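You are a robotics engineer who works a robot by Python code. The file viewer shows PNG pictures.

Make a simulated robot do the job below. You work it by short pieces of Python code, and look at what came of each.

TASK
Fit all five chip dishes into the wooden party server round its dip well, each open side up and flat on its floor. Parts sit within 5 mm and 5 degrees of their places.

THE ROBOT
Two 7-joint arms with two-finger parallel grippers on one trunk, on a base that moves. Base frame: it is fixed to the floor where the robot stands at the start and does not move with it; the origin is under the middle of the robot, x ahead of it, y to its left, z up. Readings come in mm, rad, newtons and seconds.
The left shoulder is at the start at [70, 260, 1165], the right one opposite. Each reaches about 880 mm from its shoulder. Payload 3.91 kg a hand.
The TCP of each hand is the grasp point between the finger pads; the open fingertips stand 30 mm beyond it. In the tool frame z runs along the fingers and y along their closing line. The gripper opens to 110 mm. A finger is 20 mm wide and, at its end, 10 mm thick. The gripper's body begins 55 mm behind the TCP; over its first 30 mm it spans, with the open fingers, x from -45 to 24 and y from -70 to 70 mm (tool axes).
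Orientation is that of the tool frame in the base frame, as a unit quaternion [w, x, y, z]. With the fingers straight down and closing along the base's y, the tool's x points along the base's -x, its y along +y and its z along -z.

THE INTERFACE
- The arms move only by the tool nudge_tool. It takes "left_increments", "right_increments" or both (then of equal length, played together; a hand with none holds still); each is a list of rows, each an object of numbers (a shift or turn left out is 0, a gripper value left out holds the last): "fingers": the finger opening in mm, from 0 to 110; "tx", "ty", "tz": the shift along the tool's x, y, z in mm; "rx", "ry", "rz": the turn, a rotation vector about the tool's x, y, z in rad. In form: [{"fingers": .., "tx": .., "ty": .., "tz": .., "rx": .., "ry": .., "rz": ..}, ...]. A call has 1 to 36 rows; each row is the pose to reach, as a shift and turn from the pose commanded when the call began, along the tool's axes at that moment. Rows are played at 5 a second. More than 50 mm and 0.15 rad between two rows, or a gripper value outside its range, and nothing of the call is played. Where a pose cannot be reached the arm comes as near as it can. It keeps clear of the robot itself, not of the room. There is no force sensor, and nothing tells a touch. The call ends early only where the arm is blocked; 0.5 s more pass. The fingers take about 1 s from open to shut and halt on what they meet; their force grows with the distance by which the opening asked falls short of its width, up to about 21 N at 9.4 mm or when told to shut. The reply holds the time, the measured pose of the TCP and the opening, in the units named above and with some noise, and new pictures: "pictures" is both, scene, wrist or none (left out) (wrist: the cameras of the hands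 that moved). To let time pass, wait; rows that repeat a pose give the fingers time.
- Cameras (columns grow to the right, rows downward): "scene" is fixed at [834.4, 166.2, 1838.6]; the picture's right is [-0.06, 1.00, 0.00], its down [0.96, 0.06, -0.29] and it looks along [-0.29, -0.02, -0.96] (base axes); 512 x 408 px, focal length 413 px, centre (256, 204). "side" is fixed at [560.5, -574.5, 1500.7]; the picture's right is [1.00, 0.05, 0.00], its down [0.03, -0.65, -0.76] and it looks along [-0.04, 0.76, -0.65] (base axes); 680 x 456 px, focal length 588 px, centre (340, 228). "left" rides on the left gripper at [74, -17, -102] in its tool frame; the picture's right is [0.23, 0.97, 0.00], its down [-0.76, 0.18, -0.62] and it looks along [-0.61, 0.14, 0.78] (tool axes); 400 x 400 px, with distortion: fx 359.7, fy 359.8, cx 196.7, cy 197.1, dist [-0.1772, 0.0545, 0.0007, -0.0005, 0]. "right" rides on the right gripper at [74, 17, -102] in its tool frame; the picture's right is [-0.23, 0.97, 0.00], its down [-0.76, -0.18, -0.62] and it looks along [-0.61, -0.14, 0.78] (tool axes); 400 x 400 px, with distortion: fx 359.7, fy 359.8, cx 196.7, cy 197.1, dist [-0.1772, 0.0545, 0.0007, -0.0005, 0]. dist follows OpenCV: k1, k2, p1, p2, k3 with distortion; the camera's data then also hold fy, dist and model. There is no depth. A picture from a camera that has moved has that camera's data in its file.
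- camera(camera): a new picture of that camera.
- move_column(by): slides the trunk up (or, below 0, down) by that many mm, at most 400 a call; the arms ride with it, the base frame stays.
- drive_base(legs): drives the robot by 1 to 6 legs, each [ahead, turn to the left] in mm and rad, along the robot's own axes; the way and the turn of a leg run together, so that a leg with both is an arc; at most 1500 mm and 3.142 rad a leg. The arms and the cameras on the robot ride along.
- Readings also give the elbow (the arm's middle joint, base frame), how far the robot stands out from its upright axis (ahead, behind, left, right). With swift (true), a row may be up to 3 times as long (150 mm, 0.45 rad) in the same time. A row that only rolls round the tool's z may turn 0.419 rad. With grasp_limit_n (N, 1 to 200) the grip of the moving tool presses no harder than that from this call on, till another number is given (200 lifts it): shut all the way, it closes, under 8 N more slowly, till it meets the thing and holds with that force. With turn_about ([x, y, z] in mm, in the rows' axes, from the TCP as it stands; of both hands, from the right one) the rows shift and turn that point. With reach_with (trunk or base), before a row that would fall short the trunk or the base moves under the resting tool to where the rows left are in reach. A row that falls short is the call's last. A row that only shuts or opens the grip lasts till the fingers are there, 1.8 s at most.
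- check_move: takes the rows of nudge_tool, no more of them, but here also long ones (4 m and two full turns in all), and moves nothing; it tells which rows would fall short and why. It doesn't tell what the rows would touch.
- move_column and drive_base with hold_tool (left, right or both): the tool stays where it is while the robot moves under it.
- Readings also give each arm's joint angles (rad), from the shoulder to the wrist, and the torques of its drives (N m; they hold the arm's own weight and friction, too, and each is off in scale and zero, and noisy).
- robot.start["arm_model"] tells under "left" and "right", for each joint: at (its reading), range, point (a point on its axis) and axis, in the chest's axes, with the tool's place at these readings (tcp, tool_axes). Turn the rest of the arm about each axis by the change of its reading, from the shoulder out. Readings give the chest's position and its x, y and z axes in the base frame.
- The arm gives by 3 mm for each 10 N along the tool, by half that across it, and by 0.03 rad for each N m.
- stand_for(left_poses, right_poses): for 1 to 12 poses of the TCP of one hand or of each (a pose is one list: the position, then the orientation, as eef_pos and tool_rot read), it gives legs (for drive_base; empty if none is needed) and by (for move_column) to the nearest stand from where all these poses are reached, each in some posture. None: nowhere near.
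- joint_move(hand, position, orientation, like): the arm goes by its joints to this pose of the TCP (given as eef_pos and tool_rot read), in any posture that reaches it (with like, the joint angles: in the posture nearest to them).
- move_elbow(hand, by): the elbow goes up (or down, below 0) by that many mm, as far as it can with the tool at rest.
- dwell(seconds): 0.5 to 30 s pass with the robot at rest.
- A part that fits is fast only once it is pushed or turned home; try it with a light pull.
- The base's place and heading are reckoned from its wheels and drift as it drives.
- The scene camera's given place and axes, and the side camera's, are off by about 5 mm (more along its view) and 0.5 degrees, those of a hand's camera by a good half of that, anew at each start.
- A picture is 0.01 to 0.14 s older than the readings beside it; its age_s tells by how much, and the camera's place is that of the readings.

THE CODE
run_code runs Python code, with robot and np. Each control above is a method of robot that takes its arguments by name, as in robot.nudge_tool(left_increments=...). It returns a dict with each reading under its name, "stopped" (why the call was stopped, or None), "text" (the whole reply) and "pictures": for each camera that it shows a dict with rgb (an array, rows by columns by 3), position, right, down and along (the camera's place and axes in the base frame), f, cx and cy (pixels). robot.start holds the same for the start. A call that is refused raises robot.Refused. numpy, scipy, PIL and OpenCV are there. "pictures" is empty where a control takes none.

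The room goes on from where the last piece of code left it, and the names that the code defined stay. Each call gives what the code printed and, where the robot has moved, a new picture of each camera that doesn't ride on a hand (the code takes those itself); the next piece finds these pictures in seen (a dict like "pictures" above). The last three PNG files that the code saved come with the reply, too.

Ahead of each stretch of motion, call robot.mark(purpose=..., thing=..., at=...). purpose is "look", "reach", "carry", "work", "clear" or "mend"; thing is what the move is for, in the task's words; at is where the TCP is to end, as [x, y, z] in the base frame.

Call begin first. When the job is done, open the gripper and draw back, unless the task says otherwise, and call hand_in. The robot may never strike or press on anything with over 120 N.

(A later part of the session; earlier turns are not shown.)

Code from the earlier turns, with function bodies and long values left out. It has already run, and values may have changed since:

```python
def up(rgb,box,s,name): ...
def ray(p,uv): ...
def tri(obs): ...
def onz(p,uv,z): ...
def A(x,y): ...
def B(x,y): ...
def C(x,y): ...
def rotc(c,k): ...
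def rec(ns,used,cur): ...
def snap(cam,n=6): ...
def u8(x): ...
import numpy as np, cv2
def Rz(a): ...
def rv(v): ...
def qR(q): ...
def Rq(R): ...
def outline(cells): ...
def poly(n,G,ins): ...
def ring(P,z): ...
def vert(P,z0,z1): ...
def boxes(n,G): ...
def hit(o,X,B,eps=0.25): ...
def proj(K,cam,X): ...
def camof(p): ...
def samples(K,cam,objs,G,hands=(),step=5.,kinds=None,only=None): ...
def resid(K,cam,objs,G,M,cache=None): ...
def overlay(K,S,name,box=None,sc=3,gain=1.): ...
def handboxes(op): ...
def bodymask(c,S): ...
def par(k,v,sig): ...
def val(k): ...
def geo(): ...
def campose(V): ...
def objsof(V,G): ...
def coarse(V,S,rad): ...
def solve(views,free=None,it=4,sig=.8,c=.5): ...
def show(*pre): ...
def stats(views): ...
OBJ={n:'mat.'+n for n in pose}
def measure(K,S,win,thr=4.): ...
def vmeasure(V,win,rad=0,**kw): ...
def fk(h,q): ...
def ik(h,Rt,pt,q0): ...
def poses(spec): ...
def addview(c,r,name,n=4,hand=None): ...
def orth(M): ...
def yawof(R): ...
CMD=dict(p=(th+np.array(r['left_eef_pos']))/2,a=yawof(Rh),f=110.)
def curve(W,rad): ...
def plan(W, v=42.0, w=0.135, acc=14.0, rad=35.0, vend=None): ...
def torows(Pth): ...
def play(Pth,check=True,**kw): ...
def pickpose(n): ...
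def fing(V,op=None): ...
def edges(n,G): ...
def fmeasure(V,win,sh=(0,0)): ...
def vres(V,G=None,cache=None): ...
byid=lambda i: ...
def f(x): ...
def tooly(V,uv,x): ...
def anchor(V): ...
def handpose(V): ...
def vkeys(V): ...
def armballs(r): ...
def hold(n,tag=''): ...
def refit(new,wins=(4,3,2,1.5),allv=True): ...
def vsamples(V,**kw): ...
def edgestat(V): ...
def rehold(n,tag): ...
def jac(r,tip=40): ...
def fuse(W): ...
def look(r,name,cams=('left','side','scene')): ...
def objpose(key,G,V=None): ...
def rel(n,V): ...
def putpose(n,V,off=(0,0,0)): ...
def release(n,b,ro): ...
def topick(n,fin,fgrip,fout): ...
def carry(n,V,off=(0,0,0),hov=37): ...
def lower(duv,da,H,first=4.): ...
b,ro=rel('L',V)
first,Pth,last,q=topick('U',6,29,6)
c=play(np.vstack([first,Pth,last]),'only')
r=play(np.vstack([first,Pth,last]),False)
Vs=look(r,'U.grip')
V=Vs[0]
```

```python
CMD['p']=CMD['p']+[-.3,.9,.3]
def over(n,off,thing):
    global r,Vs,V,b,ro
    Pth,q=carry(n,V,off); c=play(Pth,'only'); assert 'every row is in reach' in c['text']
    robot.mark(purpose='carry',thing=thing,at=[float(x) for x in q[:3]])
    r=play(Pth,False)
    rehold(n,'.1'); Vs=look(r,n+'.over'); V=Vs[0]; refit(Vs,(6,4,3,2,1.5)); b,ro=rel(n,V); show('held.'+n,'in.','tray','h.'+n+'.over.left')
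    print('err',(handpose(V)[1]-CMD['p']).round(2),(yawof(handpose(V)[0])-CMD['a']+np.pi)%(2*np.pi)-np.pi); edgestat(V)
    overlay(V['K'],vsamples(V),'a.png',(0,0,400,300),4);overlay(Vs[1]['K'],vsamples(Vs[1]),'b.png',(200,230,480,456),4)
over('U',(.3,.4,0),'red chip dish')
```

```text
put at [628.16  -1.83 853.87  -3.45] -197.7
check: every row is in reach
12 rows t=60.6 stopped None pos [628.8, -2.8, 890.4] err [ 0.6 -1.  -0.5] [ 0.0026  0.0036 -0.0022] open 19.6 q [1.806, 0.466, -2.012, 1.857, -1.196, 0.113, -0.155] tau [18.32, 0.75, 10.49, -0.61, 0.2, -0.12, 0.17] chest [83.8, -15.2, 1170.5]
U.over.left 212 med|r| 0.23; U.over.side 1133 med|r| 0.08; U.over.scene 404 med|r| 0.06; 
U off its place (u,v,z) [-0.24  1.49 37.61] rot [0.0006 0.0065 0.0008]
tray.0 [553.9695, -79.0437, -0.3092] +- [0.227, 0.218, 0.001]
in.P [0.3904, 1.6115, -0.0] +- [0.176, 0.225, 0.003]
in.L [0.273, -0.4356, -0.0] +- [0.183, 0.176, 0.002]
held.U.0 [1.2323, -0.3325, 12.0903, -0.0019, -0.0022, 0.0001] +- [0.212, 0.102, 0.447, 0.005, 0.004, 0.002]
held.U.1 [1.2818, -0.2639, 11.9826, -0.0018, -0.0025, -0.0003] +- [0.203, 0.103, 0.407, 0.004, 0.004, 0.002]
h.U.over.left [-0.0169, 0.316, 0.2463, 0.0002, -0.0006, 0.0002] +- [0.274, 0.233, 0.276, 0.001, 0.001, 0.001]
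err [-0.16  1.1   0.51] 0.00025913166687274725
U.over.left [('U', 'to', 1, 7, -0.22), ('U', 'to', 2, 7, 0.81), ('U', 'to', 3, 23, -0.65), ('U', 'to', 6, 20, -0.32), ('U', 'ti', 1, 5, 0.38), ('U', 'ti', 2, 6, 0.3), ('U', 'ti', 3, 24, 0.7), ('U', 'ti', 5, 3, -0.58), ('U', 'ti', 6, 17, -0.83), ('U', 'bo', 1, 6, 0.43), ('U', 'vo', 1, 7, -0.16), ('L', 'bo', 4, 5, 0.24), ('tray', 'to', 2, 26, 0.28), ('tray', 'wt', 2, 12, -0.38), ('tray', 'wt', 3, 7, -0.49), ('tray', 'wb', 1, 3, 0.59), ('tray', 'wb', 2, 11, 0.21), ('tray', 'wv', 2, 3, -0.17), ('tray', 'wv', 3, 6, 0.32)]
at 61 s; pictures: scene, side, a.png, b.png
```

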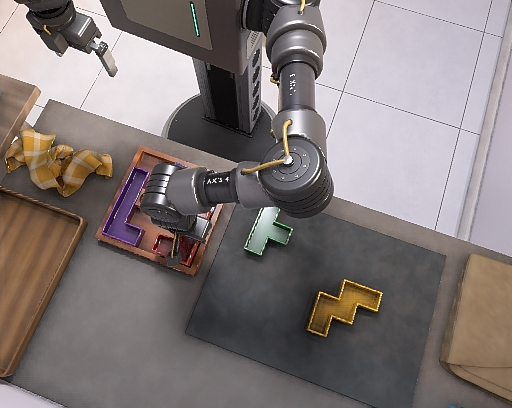

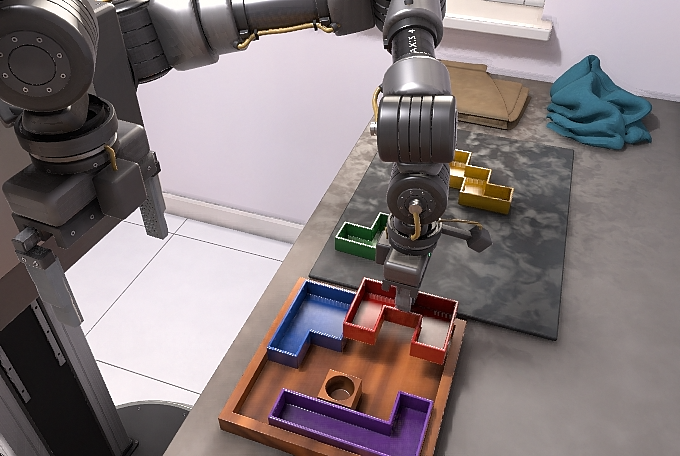

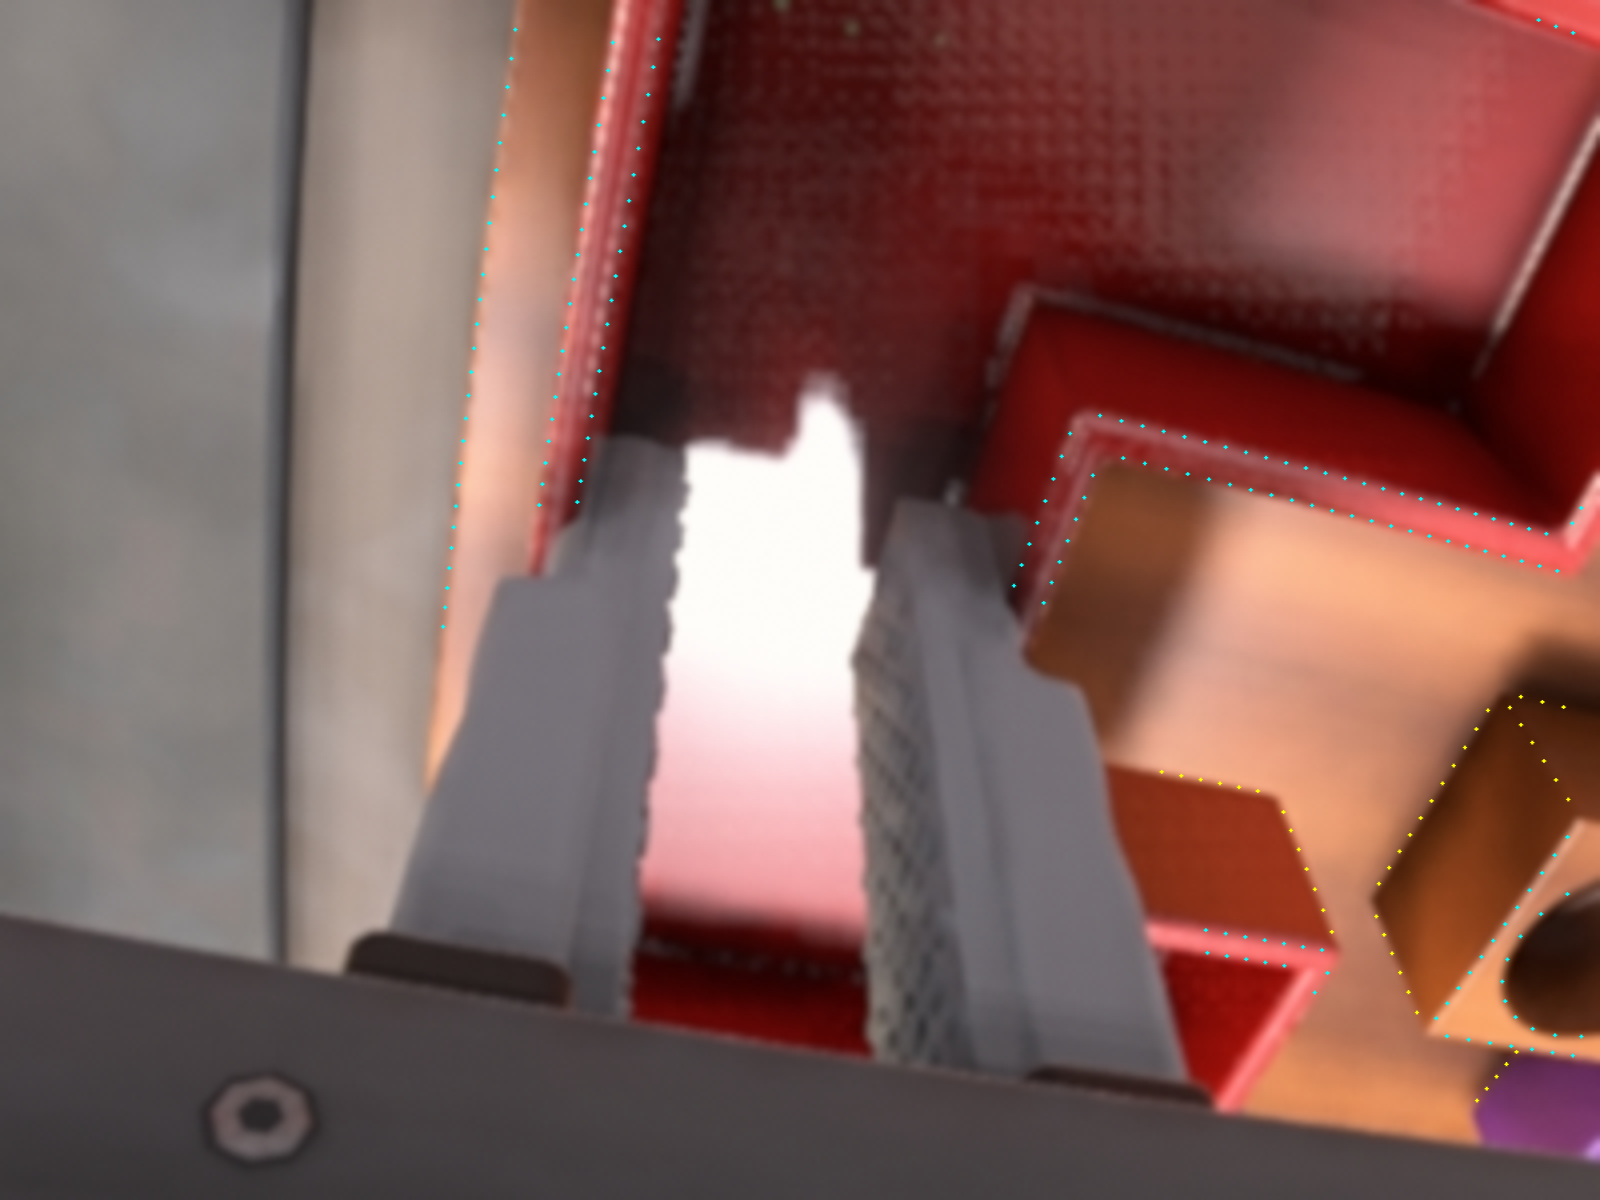

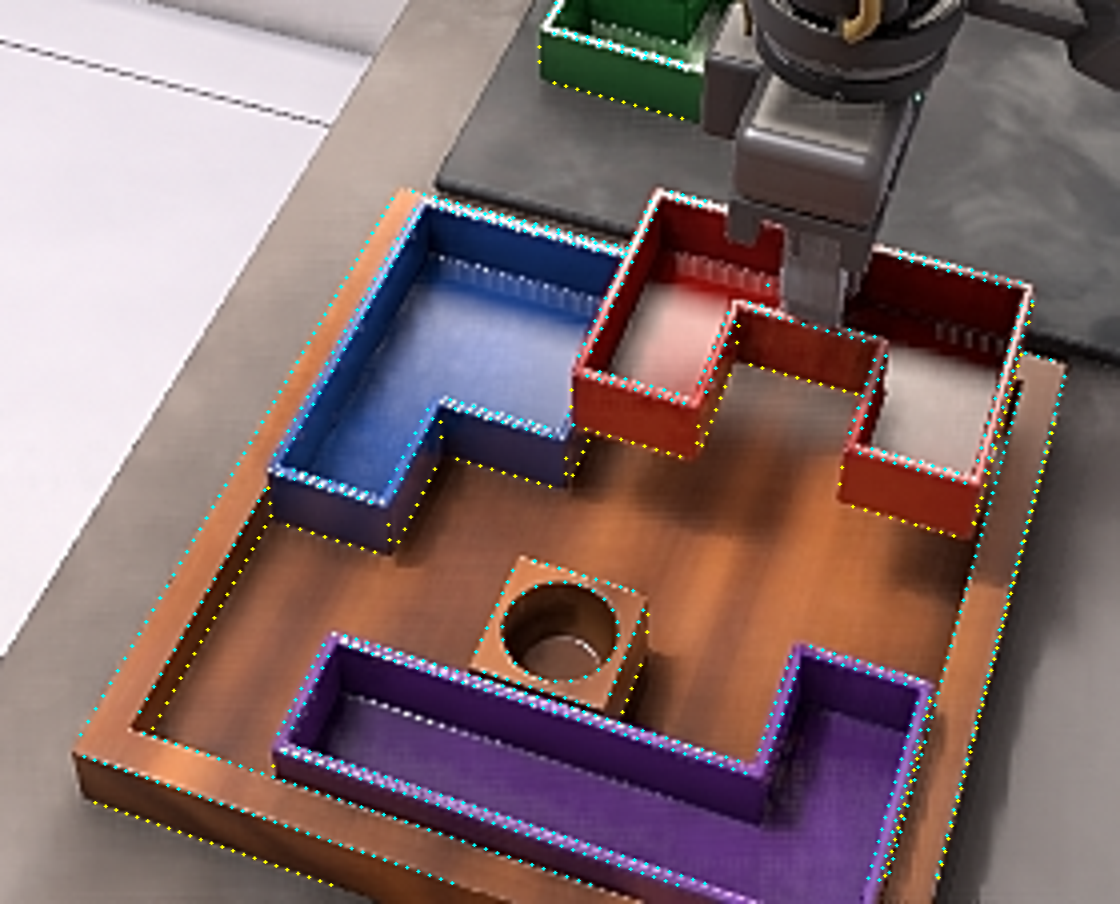

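```python
def down(n,duv,da,thing,extra=.8):
    global r,Vs,V,b,ro
    Pth,q=lower(duv,da,b[2]+extra)
    robot.mark(purpose='carry',thing=thing,at=[float(x) for x in q[:3]])
    r=play(Pth,False)
    rehold(n,'.2'); Vs=look(r,n+'.down'); V=Vs[0]; refit(Vs,(5,3,2,1.5)); b,ro=rel(n,V); show('held.'+n,'in.','tray'); print('err',(handpose(V)[1]-CMD['p']).round(2)); edgestat(V)
    overlay(V['K'],vsamples(V),'a.png',(0,0,400,300),3);overlay(Vs[1]['K'],vsamples(Vs[1]),'b.png',(200,250,480,456),4)
down('U',[.3,-1.2],-.0005,'red chip dish',1.)
```

```text
9 rows t=63.0 stopped None pos [628.1, -3.0, 853.6] err [0.  0.1 1.3] [ 0.0006  0.004  -0.0017] open 19.6 q [1.747, 0.449, -2.056, 1.822, -1.138, 0.058, -0.173] tau [17.5, 1.24, 9.56, -0.35, -0.07, 0.04, 0.13] chest [82.8, -13.9, 1168.8]
U.down.left 189 med|r| 0.16; U.down.side 1155 med|r| 0.09; U.down.scene 444 med|r| 0.07; 
U off its place (u,v,z) [0.16 0.63 0.11] rot [-0.0013  0.0002  0.0013]
tray.0 [553.9489, -79.0384, -0.3095] +- [0.219, 0.206, 0.001]
in.P [0.3662, 1.6511, 0.0001] +- [0.159, 0.211, 0.003]
in.L [0.2468, -0.3972, 0.0] +- [0.157, 0.158, 0.002]
held.U.0 [1.2215, -0.3402, 12.1161, -0.002, -0.0023, -0.0001] +- [0.209, 0.101, 0.44, 0.005, 0.004, 0.002]
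held.U.1 [1.2805, -0.2738, 11.989, -0.0018, -0.0023, -0.0004] +- [0.199, 0.101, 0.4, 0.004, 0.004, 0.002]
held.U.2 [1.4394, -0.3534, 11.7439, -0.001, 0.0024, 0.0002] +- [0.195, 0.097, 0.386, 0.004, 0.004, 0.002]
err [-0.29  1.48  1.35]
U.down.left [('U', 'to', 1, 7, -0.11), ('U', 'to', 2, 7, -0.61), ('U', 'to', 3, 23, -0.65), ('U', 'to', 6, 20, -0.49), ('U', 'ti', 1, 5, 0.26), ('U', 'ti', 2, 4, 0.52), ('U', 'ti', 3, 24, 0.61), ('U', 'ti', 5, 3, 0.03), ('U', 'ti', 6, 17, -0.49), ('U', 'bo', 1, 6, 0.06), ('U', 'vo', 1, 7, -0.25), ('tray', 'to', 2, 32, 0.08), ('tray', 'ti', 2, 17, 0.11), ('tray', 'wb', 2, 12, -0.28)]
at 63 s; pictures: scene, side, a.png, b.png
```

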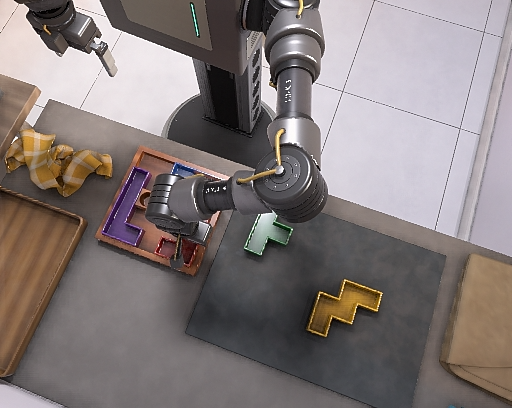

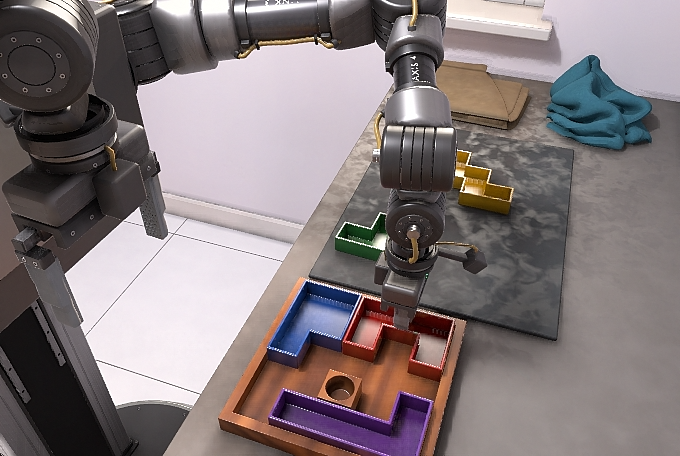

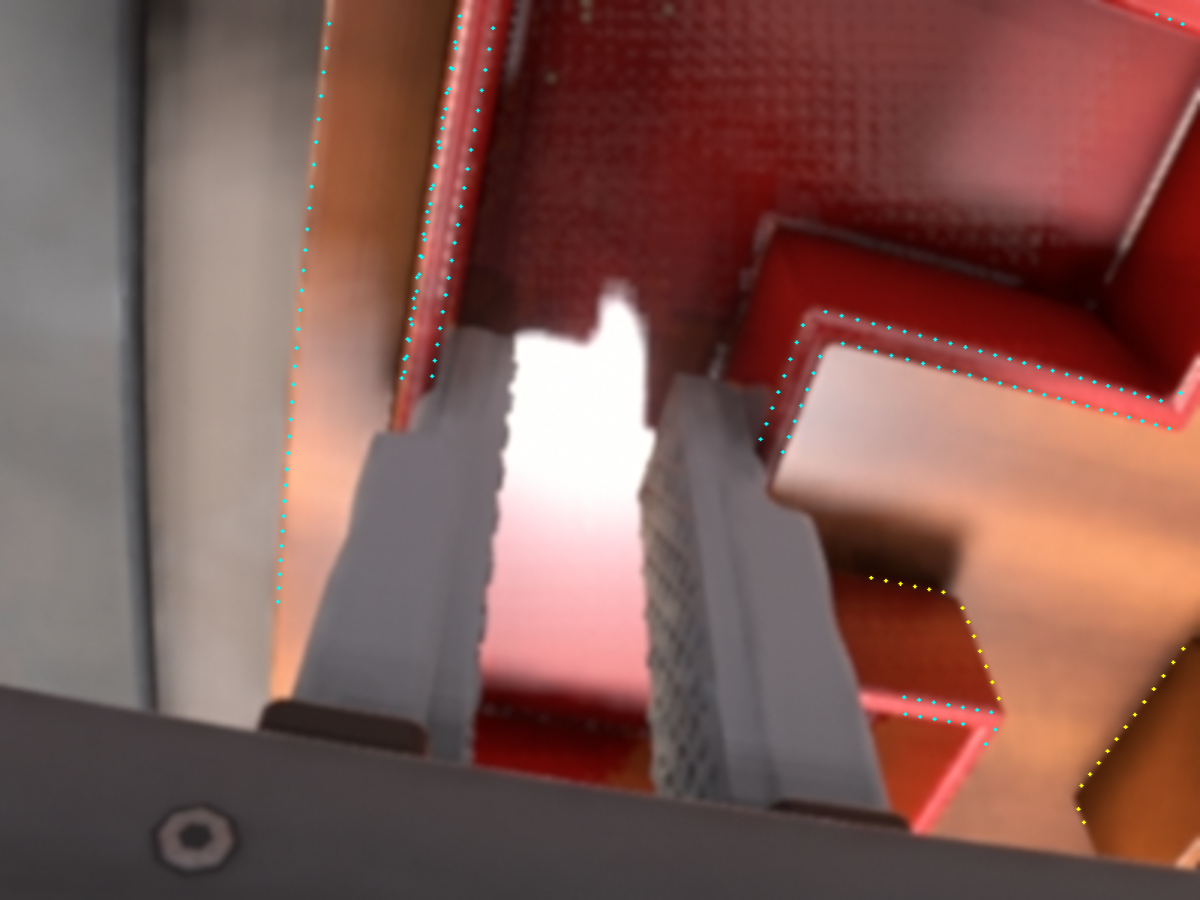

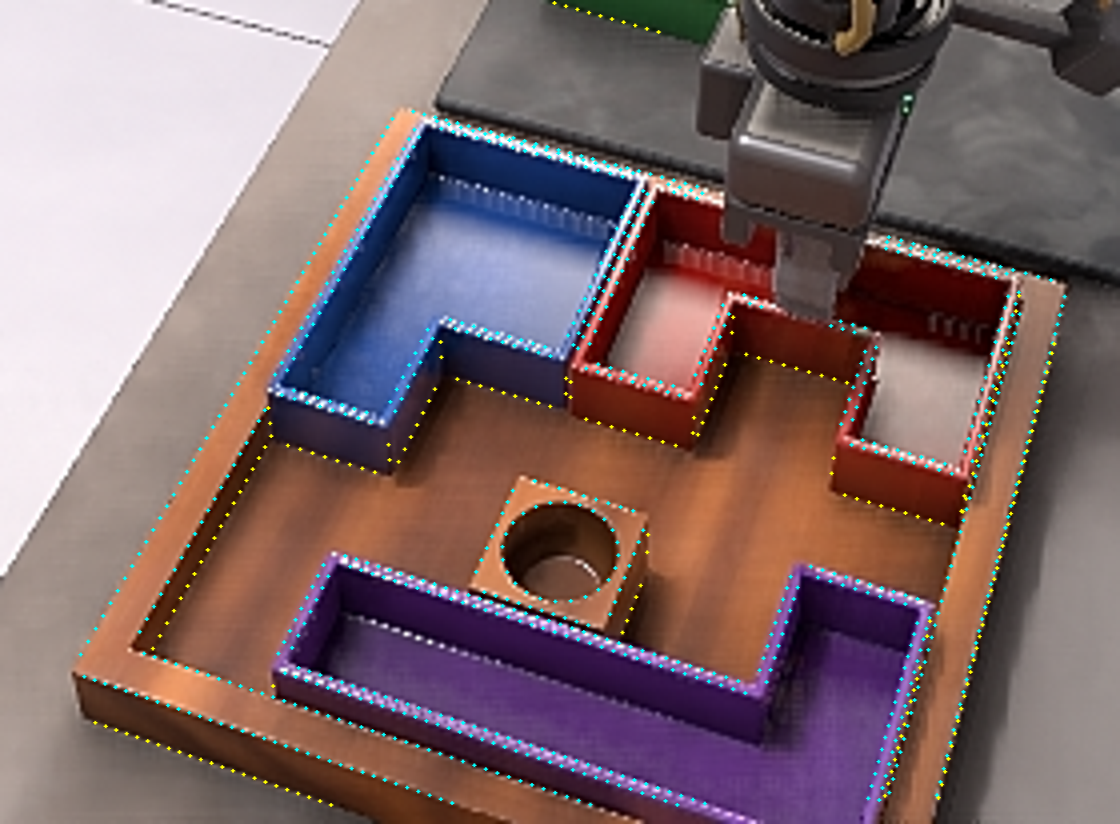

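```python
CMD['p']=CMD['p']+[-.1,.5,.1]
def nextdish(prev,n,fin,fgrip,fout,thing):
    global r,Vs,V
    first,Pth,last,q=topick(n,fin,fgrip,fout); A_=np.vstack([first,Pth,last]); print(A_.round(1))
    c=play(A_,'only'); assert 'every row is in reach' in c['text']
    release(prev,b,ro)
    robot.mark(purpose='reach',thing=thing,at=[float(x) for x in q[:3]])
    r=play(A_,False)
    hold(n,'.0'); Vs=look(r,n+'.grip'); V=Vs[0]; refit(Vs,(4,3,2,1.5)); show('held.'+n,'in.','tray','G.hs'); print('err',(handpose(V)[1]-CMD['p']).round(2)); edgestat(V)
    overlay(V['K'],vsamples(V),'a.png',(0,0,400,300),3);overlay(Vs[1]['K'],vsamples(Vs[1]),'b.png',(200,250,480,456),4)
nextdish('U','W',54,77,6,'yellow chip dish')
```

```text
[[628.   -2.6 852.4  -3.5   6. ]
 [628.   -2.6 859.6  -3.5   6. ]
 [628.   -2.6 879.6  -3.5   6. ]
 [631.5   7.  909.3  -3.4   6. ]
 [643.1  39.  915.1  -3.3  14. ]
 [654.7  71.2 915.6  -3.1  22. ]
 [666.4 103.4 916.2  -3.   30. ]
 [678.1 135.6 916.7  -2.9  38. ]
 [689.7 167.7 917.2  -2.7  46. ]
 [701.4 199.9 917.8  -2.6  54. ]
 [713.1 232.1 918.3  -2.5  54. ]
 [724.7 264.3 918.9  -2.3  54. ]
 [736.4 296.5 919.4  -2.2  54. ]
 [747.9 328.2 920.   -2.1  54. ]
 [757.9 355.8 919.9  -2.   54. ]
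 [764.9 375.2 904.1  -1.9  54. ]
 [765.6 377.  881.3  -1.9  54. ]
 [765.6 377.  864.8  -1.9  54. ]
 [765.6 377.  854.6  -1.9  54. ]
 [765.6 377.  850.8  -1.9  54. ]
 [765.6 377.  850.8  -1.9  77. ]]
check: every row is in reach
21 rows t=75.0 stopped None pos [765.0, 375.9, 851.8] err [-0.6 -1.1  1. ] [-0.0016 -0.0012 -0.0037] open 67.8 q [1.765, 1.068, -2.155, 1.23, -1.201, 0.223, 0.232] tau [14.07, -4.23, 8.51, -1.96, 0.07, -0.08, 0.27] chest [82.8, -13.7, 1168.9]
W.grip.left 246 med|r| 0.18; W.grip.side 1367 med|r| 0.08; W.grip.scene 798 med|r| 0.07; 
tray.0 [553.9488, -79.0459, -0.3095] +- [0.218, 0.206, 0.001]
G.hs [13.79] +- [0.201]
in.P [0.3237, 1.6712, 0.0006] +- [0.141, 0.184, 0.002]
in.L [0.2542, -0.3782, 0.0001] +- [0.139, 0.137, 0.001]
in.U [-0.0945, 0.4662, 0.0055] +- [0.247, 0.249, 0.004]
held.W.0 [1.1467, -0.0498, 11.6892, 0.0058, 0.0048, -0.0007] +- [0.161, 0.079, 0.329, 0.002, 0.003, 0.001]
err [-0.74 -1.01  1.1 ]
W.grip.left [('W', 'to', 1, 3, -0.45), ('W', 'to', 2, 8, -0.39), ('W', 'to', 3, 25, -0.72), ('W', 'to', 4, 19, -0.77), ('W', 'to', 6, 23, -0.54), ('W', 'to', 7, 17, -0.73), ('W', 'to', 8, 9, -0.77), ('W', 'ti', 2, 6, 0.28), ('W', 'ti', 3, 21, 1.27), ('W', 'ti', 4, 20, 0.69), ('W', 'ti', 6, 17, 0.3), ('W', 'ti', 7, 18, 0.89), ('W', 'ti', 8, 10, 1.08), ('W', 'bo', 1, 3, 0.13), ('W', 'bo', 3, 21, 0.19), ('W', 'bo', 8, 8, -0.02), ('W', 'vo', 1, 7, -0.05), ('W', 'vo', 3, 6, -0.51), ('W', 'vo', 9, 3, -0.19)]
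at 75 s; pictures: scene, side, a.png, b.png
```

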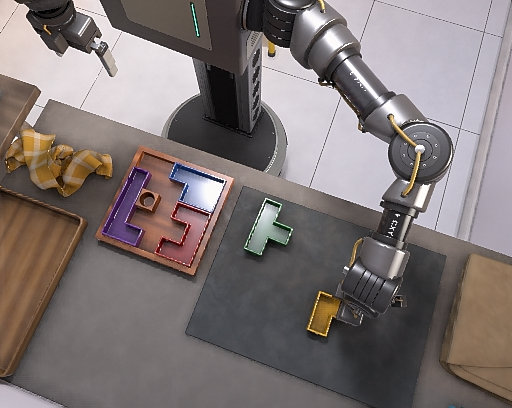

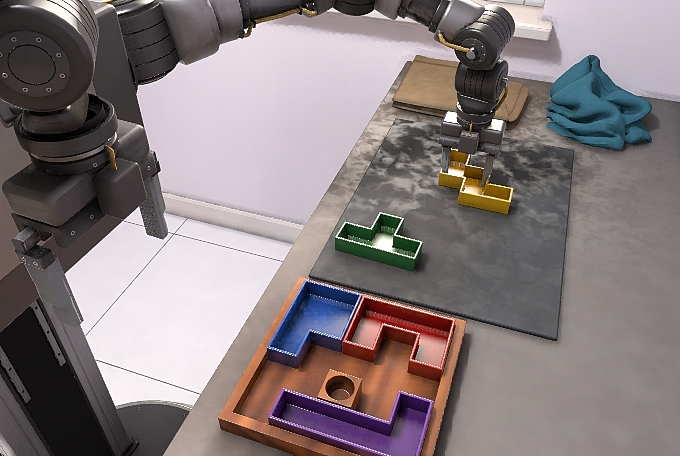

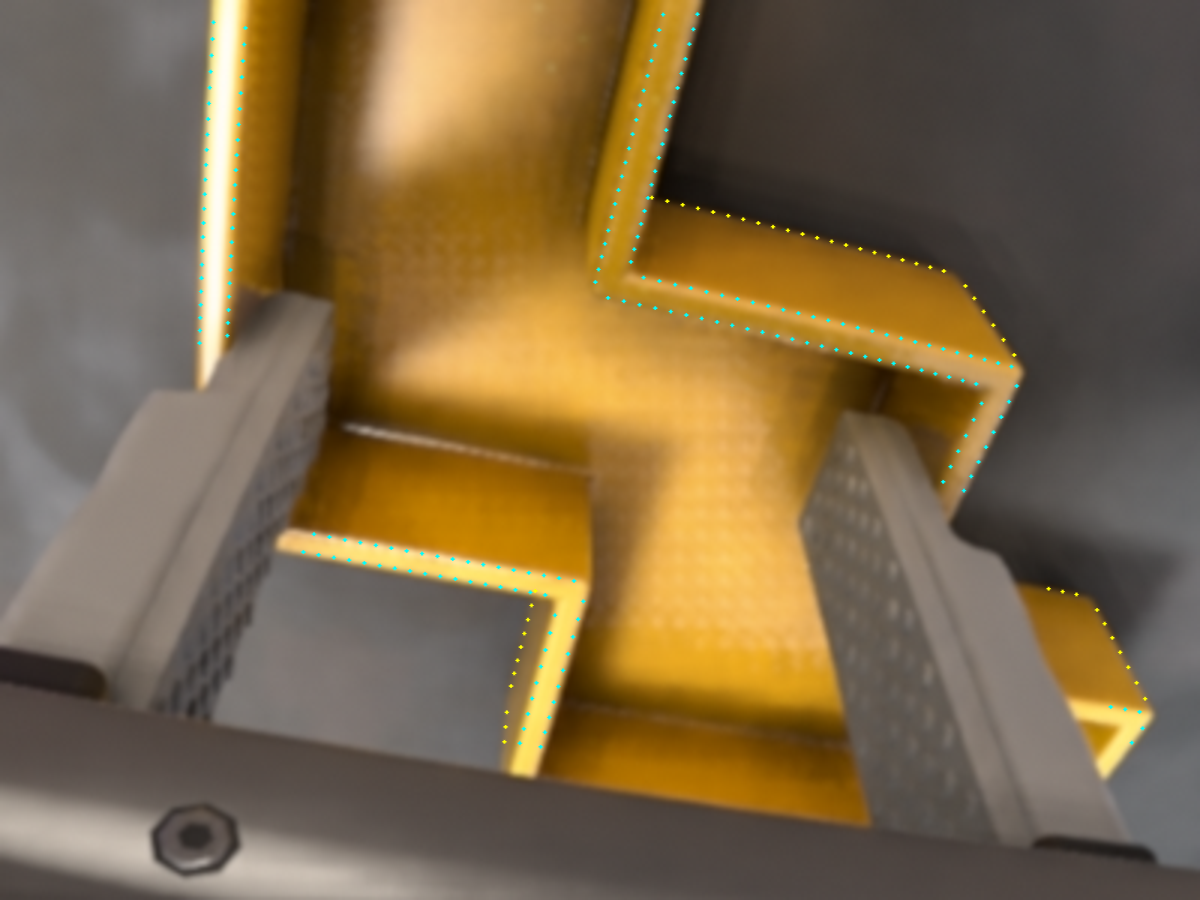

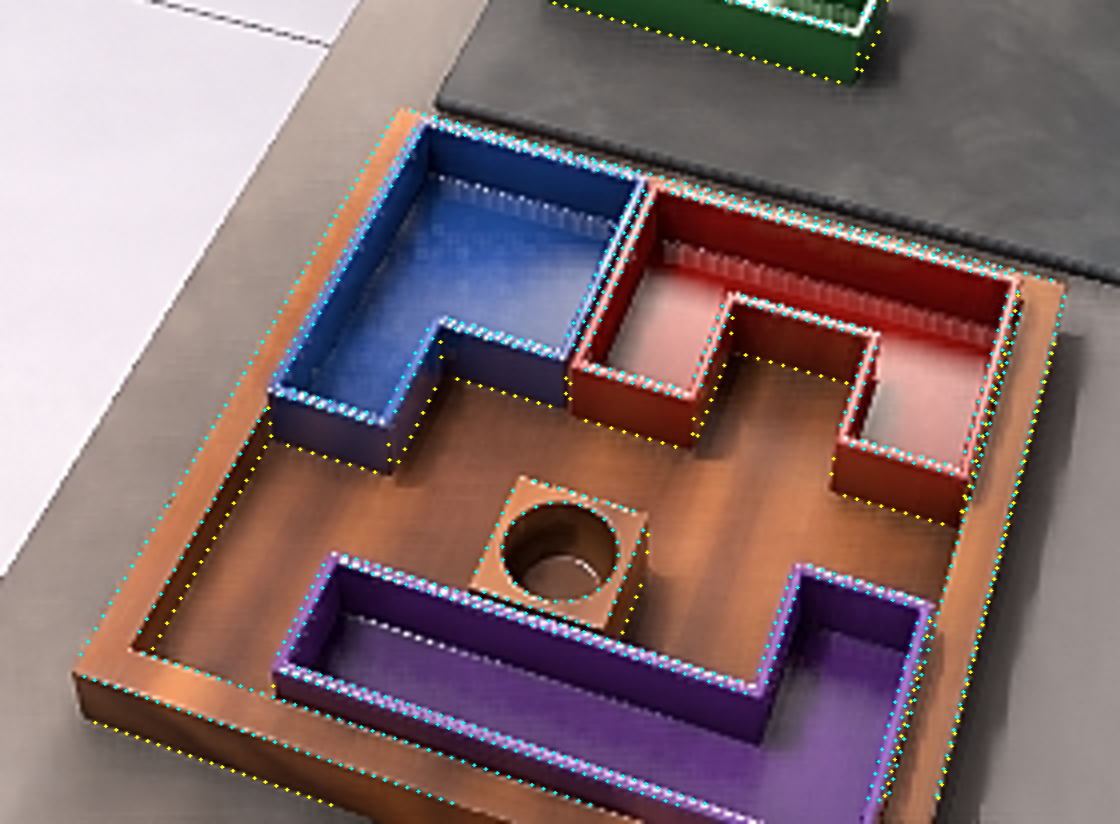

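```python
over('W',(0.1,.3,0),'yellow chip dish')
```

```text
put at [495.4  -85.23 853.44  -3.45] -197.8
check: every row is in reach
20 rows t=81.8 stopped None pos [496.8, -86.2, 888.9] err [ 1.4 -1.  -1.5] [-0.0036  0.0026 -0.001 ] open 67.8 q [1.817, 0.159, -1.96, 2.077, -1.148, 0.051, 0.36] tau [16.06, 2.05, 9.59, -0.14, 0.08, -0.16, 0.23] chest [82.8, -14.0, 1169.0]
W.over.left 528 med|r| 0.26; W.over.side 1073 med|r| 0.08; W.over.scene 502 med|r| 0.07; 
W off its place (u,v,z) [ 0.82 -0.53 35.73] rot [ 0.0052  0.0033 -0.0008]
tray.0 [554.0052, -78.9931, -0.3097] +- [0.204, 0.189, 0.001]
in.P [0.228, 1.6587, 0.0011] +- [0.111, 0.127, 0.002]
in.L [0.3255, -0.3949, 0.0013] +- [0.122, 0.09, 0.001]
in.U [-0.0978, 0.5271, 0.0066] +- [0.179, 0.184, 0.003]
held.W.0 [1.1524, -0.0337, 11.6834, 0.0058, 0.0048, -0.0004] +- [0.157, 0.077, 0.322, 0.002, 0.003, 0.001]
held.W.1 [1.016, -0.1815, 11.7352, 0.0074, -0.0008, -0.0003] +- [0.162, 0.08, 0.329, 0.002, 0.003, 0.001]
h.W.over.left [-0.2255, -0.3683, -0.2027, 0.0003, -0.0001, -0.001] +- [0.232, 0.226, 0.221, 0.001, 0.001, 0.001]
err [ 0.74 -1.29 -1.15] -0.0005735822205785723
W.over.left [('U', 'to', 7, 14, -0.0), ('U', 'ti', 7, 13, -0.06), ('L', 'to', 0, 35, -0.64), ('L', 'to', 4, 24, -0.7), ('L', 'to', 5, 3, 1.4), ('L', 'ti', 0, 38, 0.56), ('L', 'ti', 4, 18, 0.72), ('P', 'to', 0, 6, -0.08), ('P', 'to', 3, 14, -0.36), ('P', 'to', 5, 14, 0.17), ('P', 'ti', 0, 4, 0.18), ('P', 'ti', 3, 5, -1.0), ('P', 'ti', 5, 12, 0.28), ('W', 'to', 1, 3, -0.36), ('W', 'to', 2, 8, -1.25), ('W', 'to', 3, 25, -0.86), ('W', 'to', 4, 19, -1.43), ('W', 'to', 6, 23, -0.18), ('W', 'to', 7, 17, -0.47), ('W', 'to', 8, 9, -1.23), ('W', 'ti', 2, 5, 0.89), ('W', 'ti', 3, 11, 1.01), ('W', 'ti', 4, 18, 0.85), ('W', 'ti', 6, 21, -0.95), ('W', 'ti', 7, 18, 0.01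), ('W', 'ti', 8, 10, 0.48), ('W', 'bo', 3, 21, -0.38), ('W', 'bo', 8, 8, -0.22), ('W', 'vo', 1, 7, 0.03), ('W', 'vo', 3, 6, -0.16), ('tray', 'to', 0, 26, 0.03), ('tray', 'to', 3, 17, 0.01), ('tray', 'wt', 0, 16, 0.02), ('tray', 'wt', 3, 18, -0.33)]
at 82 s; pictures: scene, side, a.png, b.png
```

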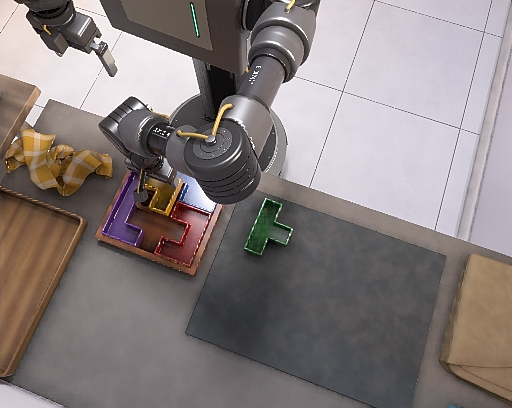

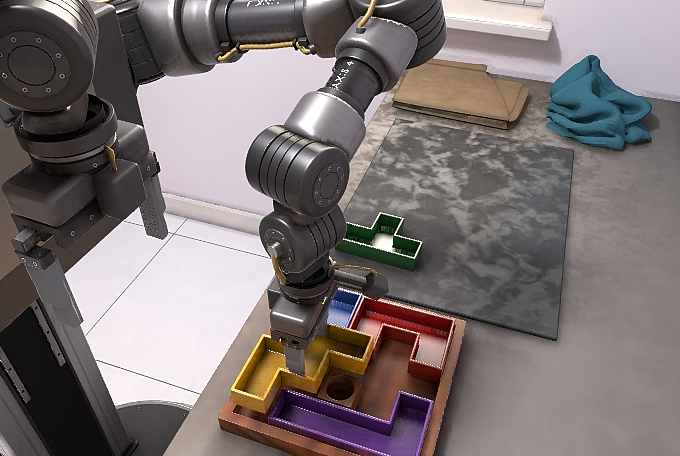

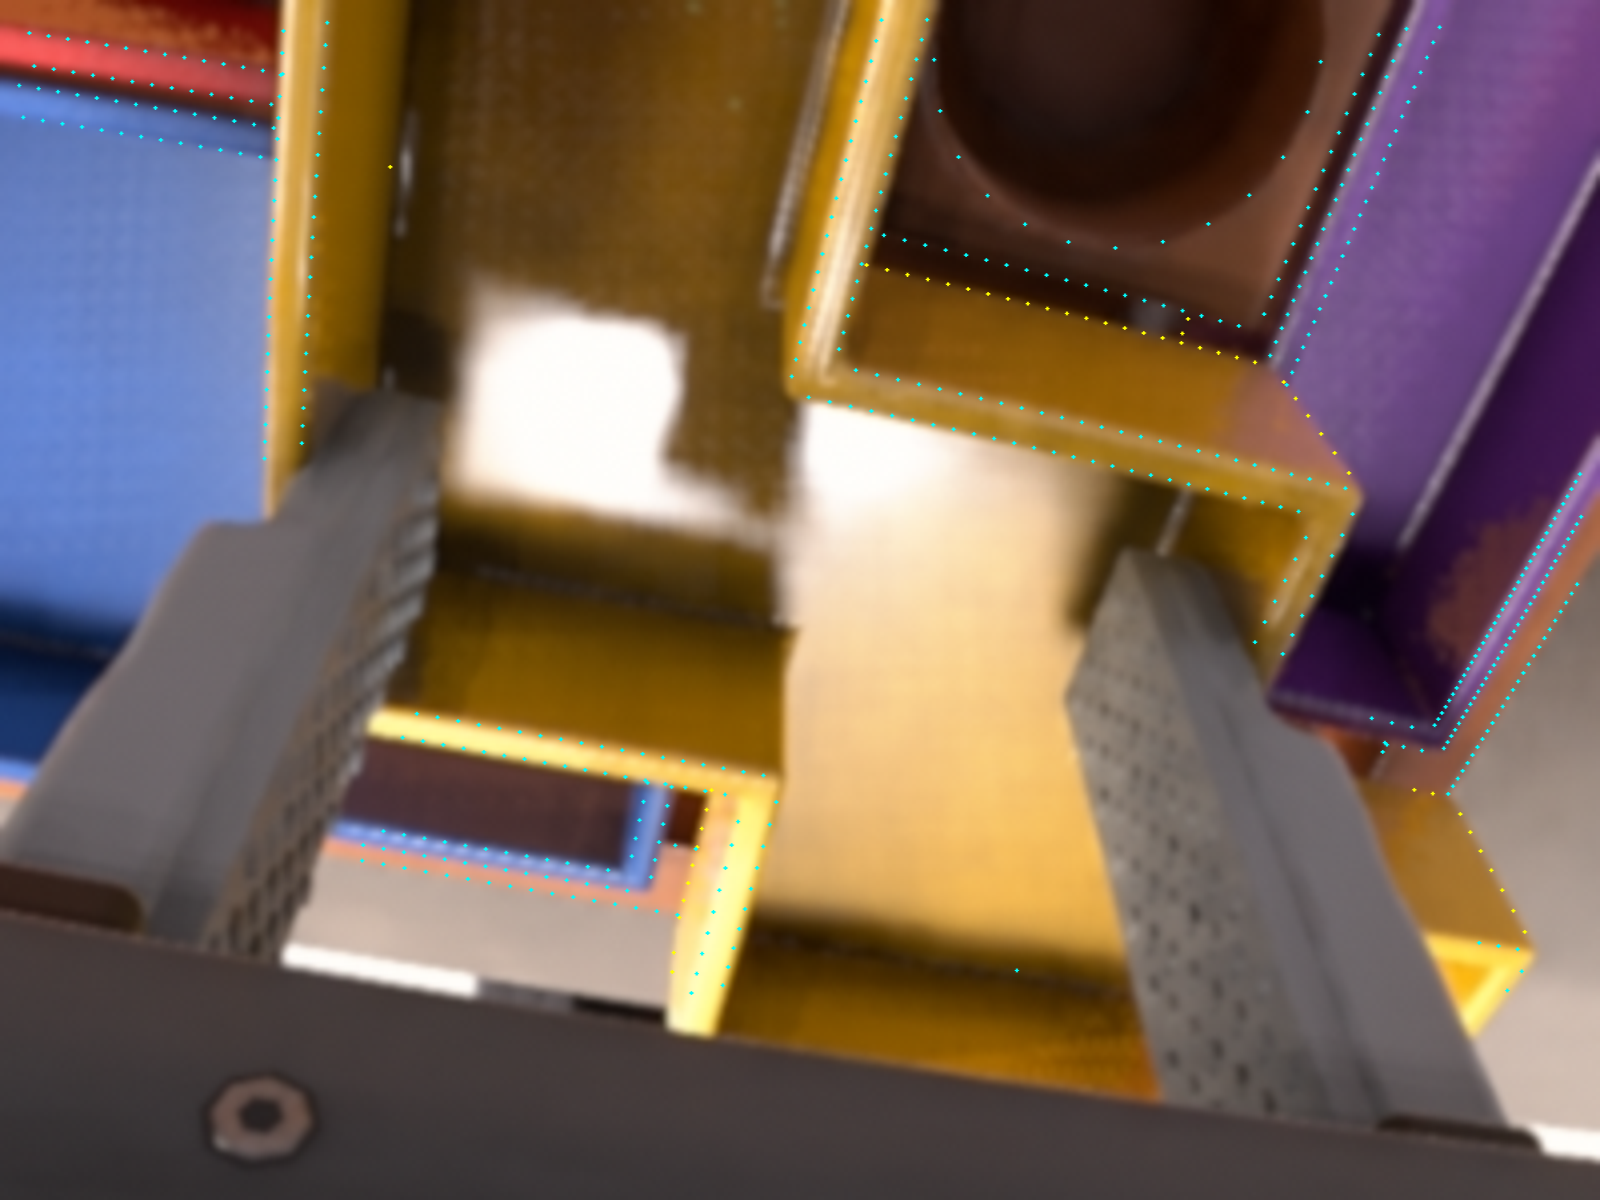

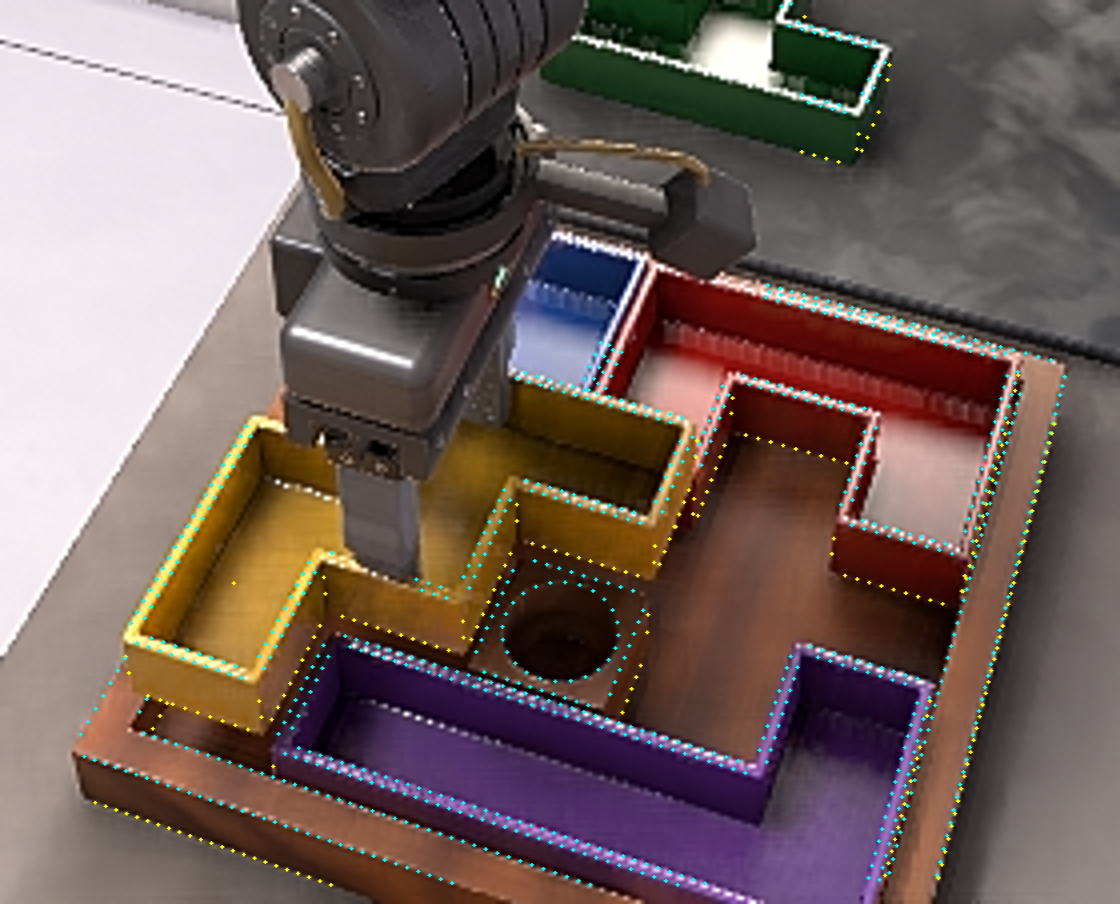

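```python
down('W',[-.55,.5],.0008,'yellow chip dish',.5)
```

```text
9 rows t=84.4 stopped None pos [495.4, -84.9, 853.1] err [ 0.4 -0.3 -1.1] [-0.0036  0.0026 -0.0018] open 67.8 q [1.742, 0.15, -2.0, 2.051, -1.134, -0.03, 0.333] tau [16.14, 3.03, 9.19, -0.21, 0.09, 0.01, 0.22] chest [82.8, -14.0, 1169.0]
W.down.left 546 med|r| 0.29; W.down.side 1053 med|r| 0.08; W.down.scene 473 med|r| 0.07; 
W off its place (u,v,z) [-1.18  1.27  0.13] rot [-0.0004 -0.0045  0.0007]
tray.0 [554.0289, -79.0626, -0.3096] +- [0.193, 0.177, 0.001]
in.P [0.1035, 1.6696, 0.0005] +- [0.098, 0.092, 0.002]
in.L [0.3269, -0.3703, 0.0017] +- [0.097, 0.076, 0.001]
in.U [-0.0862, 0.6928, 0.004] +- [0.129, 0.122, 0.002]
held.W.0 [1.2, -0.0392, 11.6241, 0.006, 0.0041, 0.0001] +- [0.153, 0.076, 0.316, 0.002, 0.003, 0.001]
held.W.1 [1.069, -0.1847, 11.6656, 0.0077, -0.0012, 0.0001] +- [0.158, 0.079, 0.322, 0.002, 0.003, 0.001]
held.W.2 [0.763, -0.1678, 12.004, 0.0026, 0.0064, -0.0037] +- [0.154, 0.077, 0.317, 0.002, 0.003, 0.001]
err [-0.16  0.48 -0.22]
W.down.left [('U', 'to', 0, 10, -0.35), ('U', 'to', 7, 13, -0.56), ('U', 'ti', 0, 7, -0.74), ('U', 'ti', 7, 11, 0.53), ('L', 'to', 0, 3, -0.08), ('L', 'to', 4, 64, -0.89), ('L', 'to', 5, 5, -0.64), ('L', 'ti', 0, 4, 1.12), ('L', 'ti', 4, 57, 1.31), ('L', 'ti', 5, 5, 0.81), ('P', 'to', 0, 8, 0.21), ('P', 'to', 1, 15, 1.2), ('P', 'to', 2, 9, -0.48), ('P', 'to', 3, 12, -0.22), ('P', 'ti', 0, 7, 0.63), ('P', 'ti', 1, 11, -0.69), ('P', 'ti', 2, 3, -0.95), ('W', 'to', 1, 3, -0.47), ('W', 'to', 2, 8, -0.78), ('W', 'to', 3, 26, -0.58), ('W', 'to', 4, 19, 1.01), ('W', 'to', 6, 23, -0.4), ('W', 'to', 7, 17, -0.43), ('W', 'to', 8, 9, -0.55), ('W', 'ti', 2, 5, 0.87), ('W', 'ti', 3, 11, 0.61), ('W', 'ti', 4, 19, 0.41), ('W', 'ti', 6, 21, -0.84), ('W', 'ti', 7, 18, 0.31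), ('W', 'ti', 8, 10, 0.57), ('W', 'vo', 9, 3, 0.54), ('tray', 'to', 0, 11, 0.18), ('tray', 'wt', 0, 22, -0.17), ('tray', 'wt', 2, 17, -0.24), ('tray', 'wt', 3, 25, 0.21), ('tray', 'wb', 2, 11, 0.99)]
at 85 s; pictures: scene, side, a.png, b.png
```

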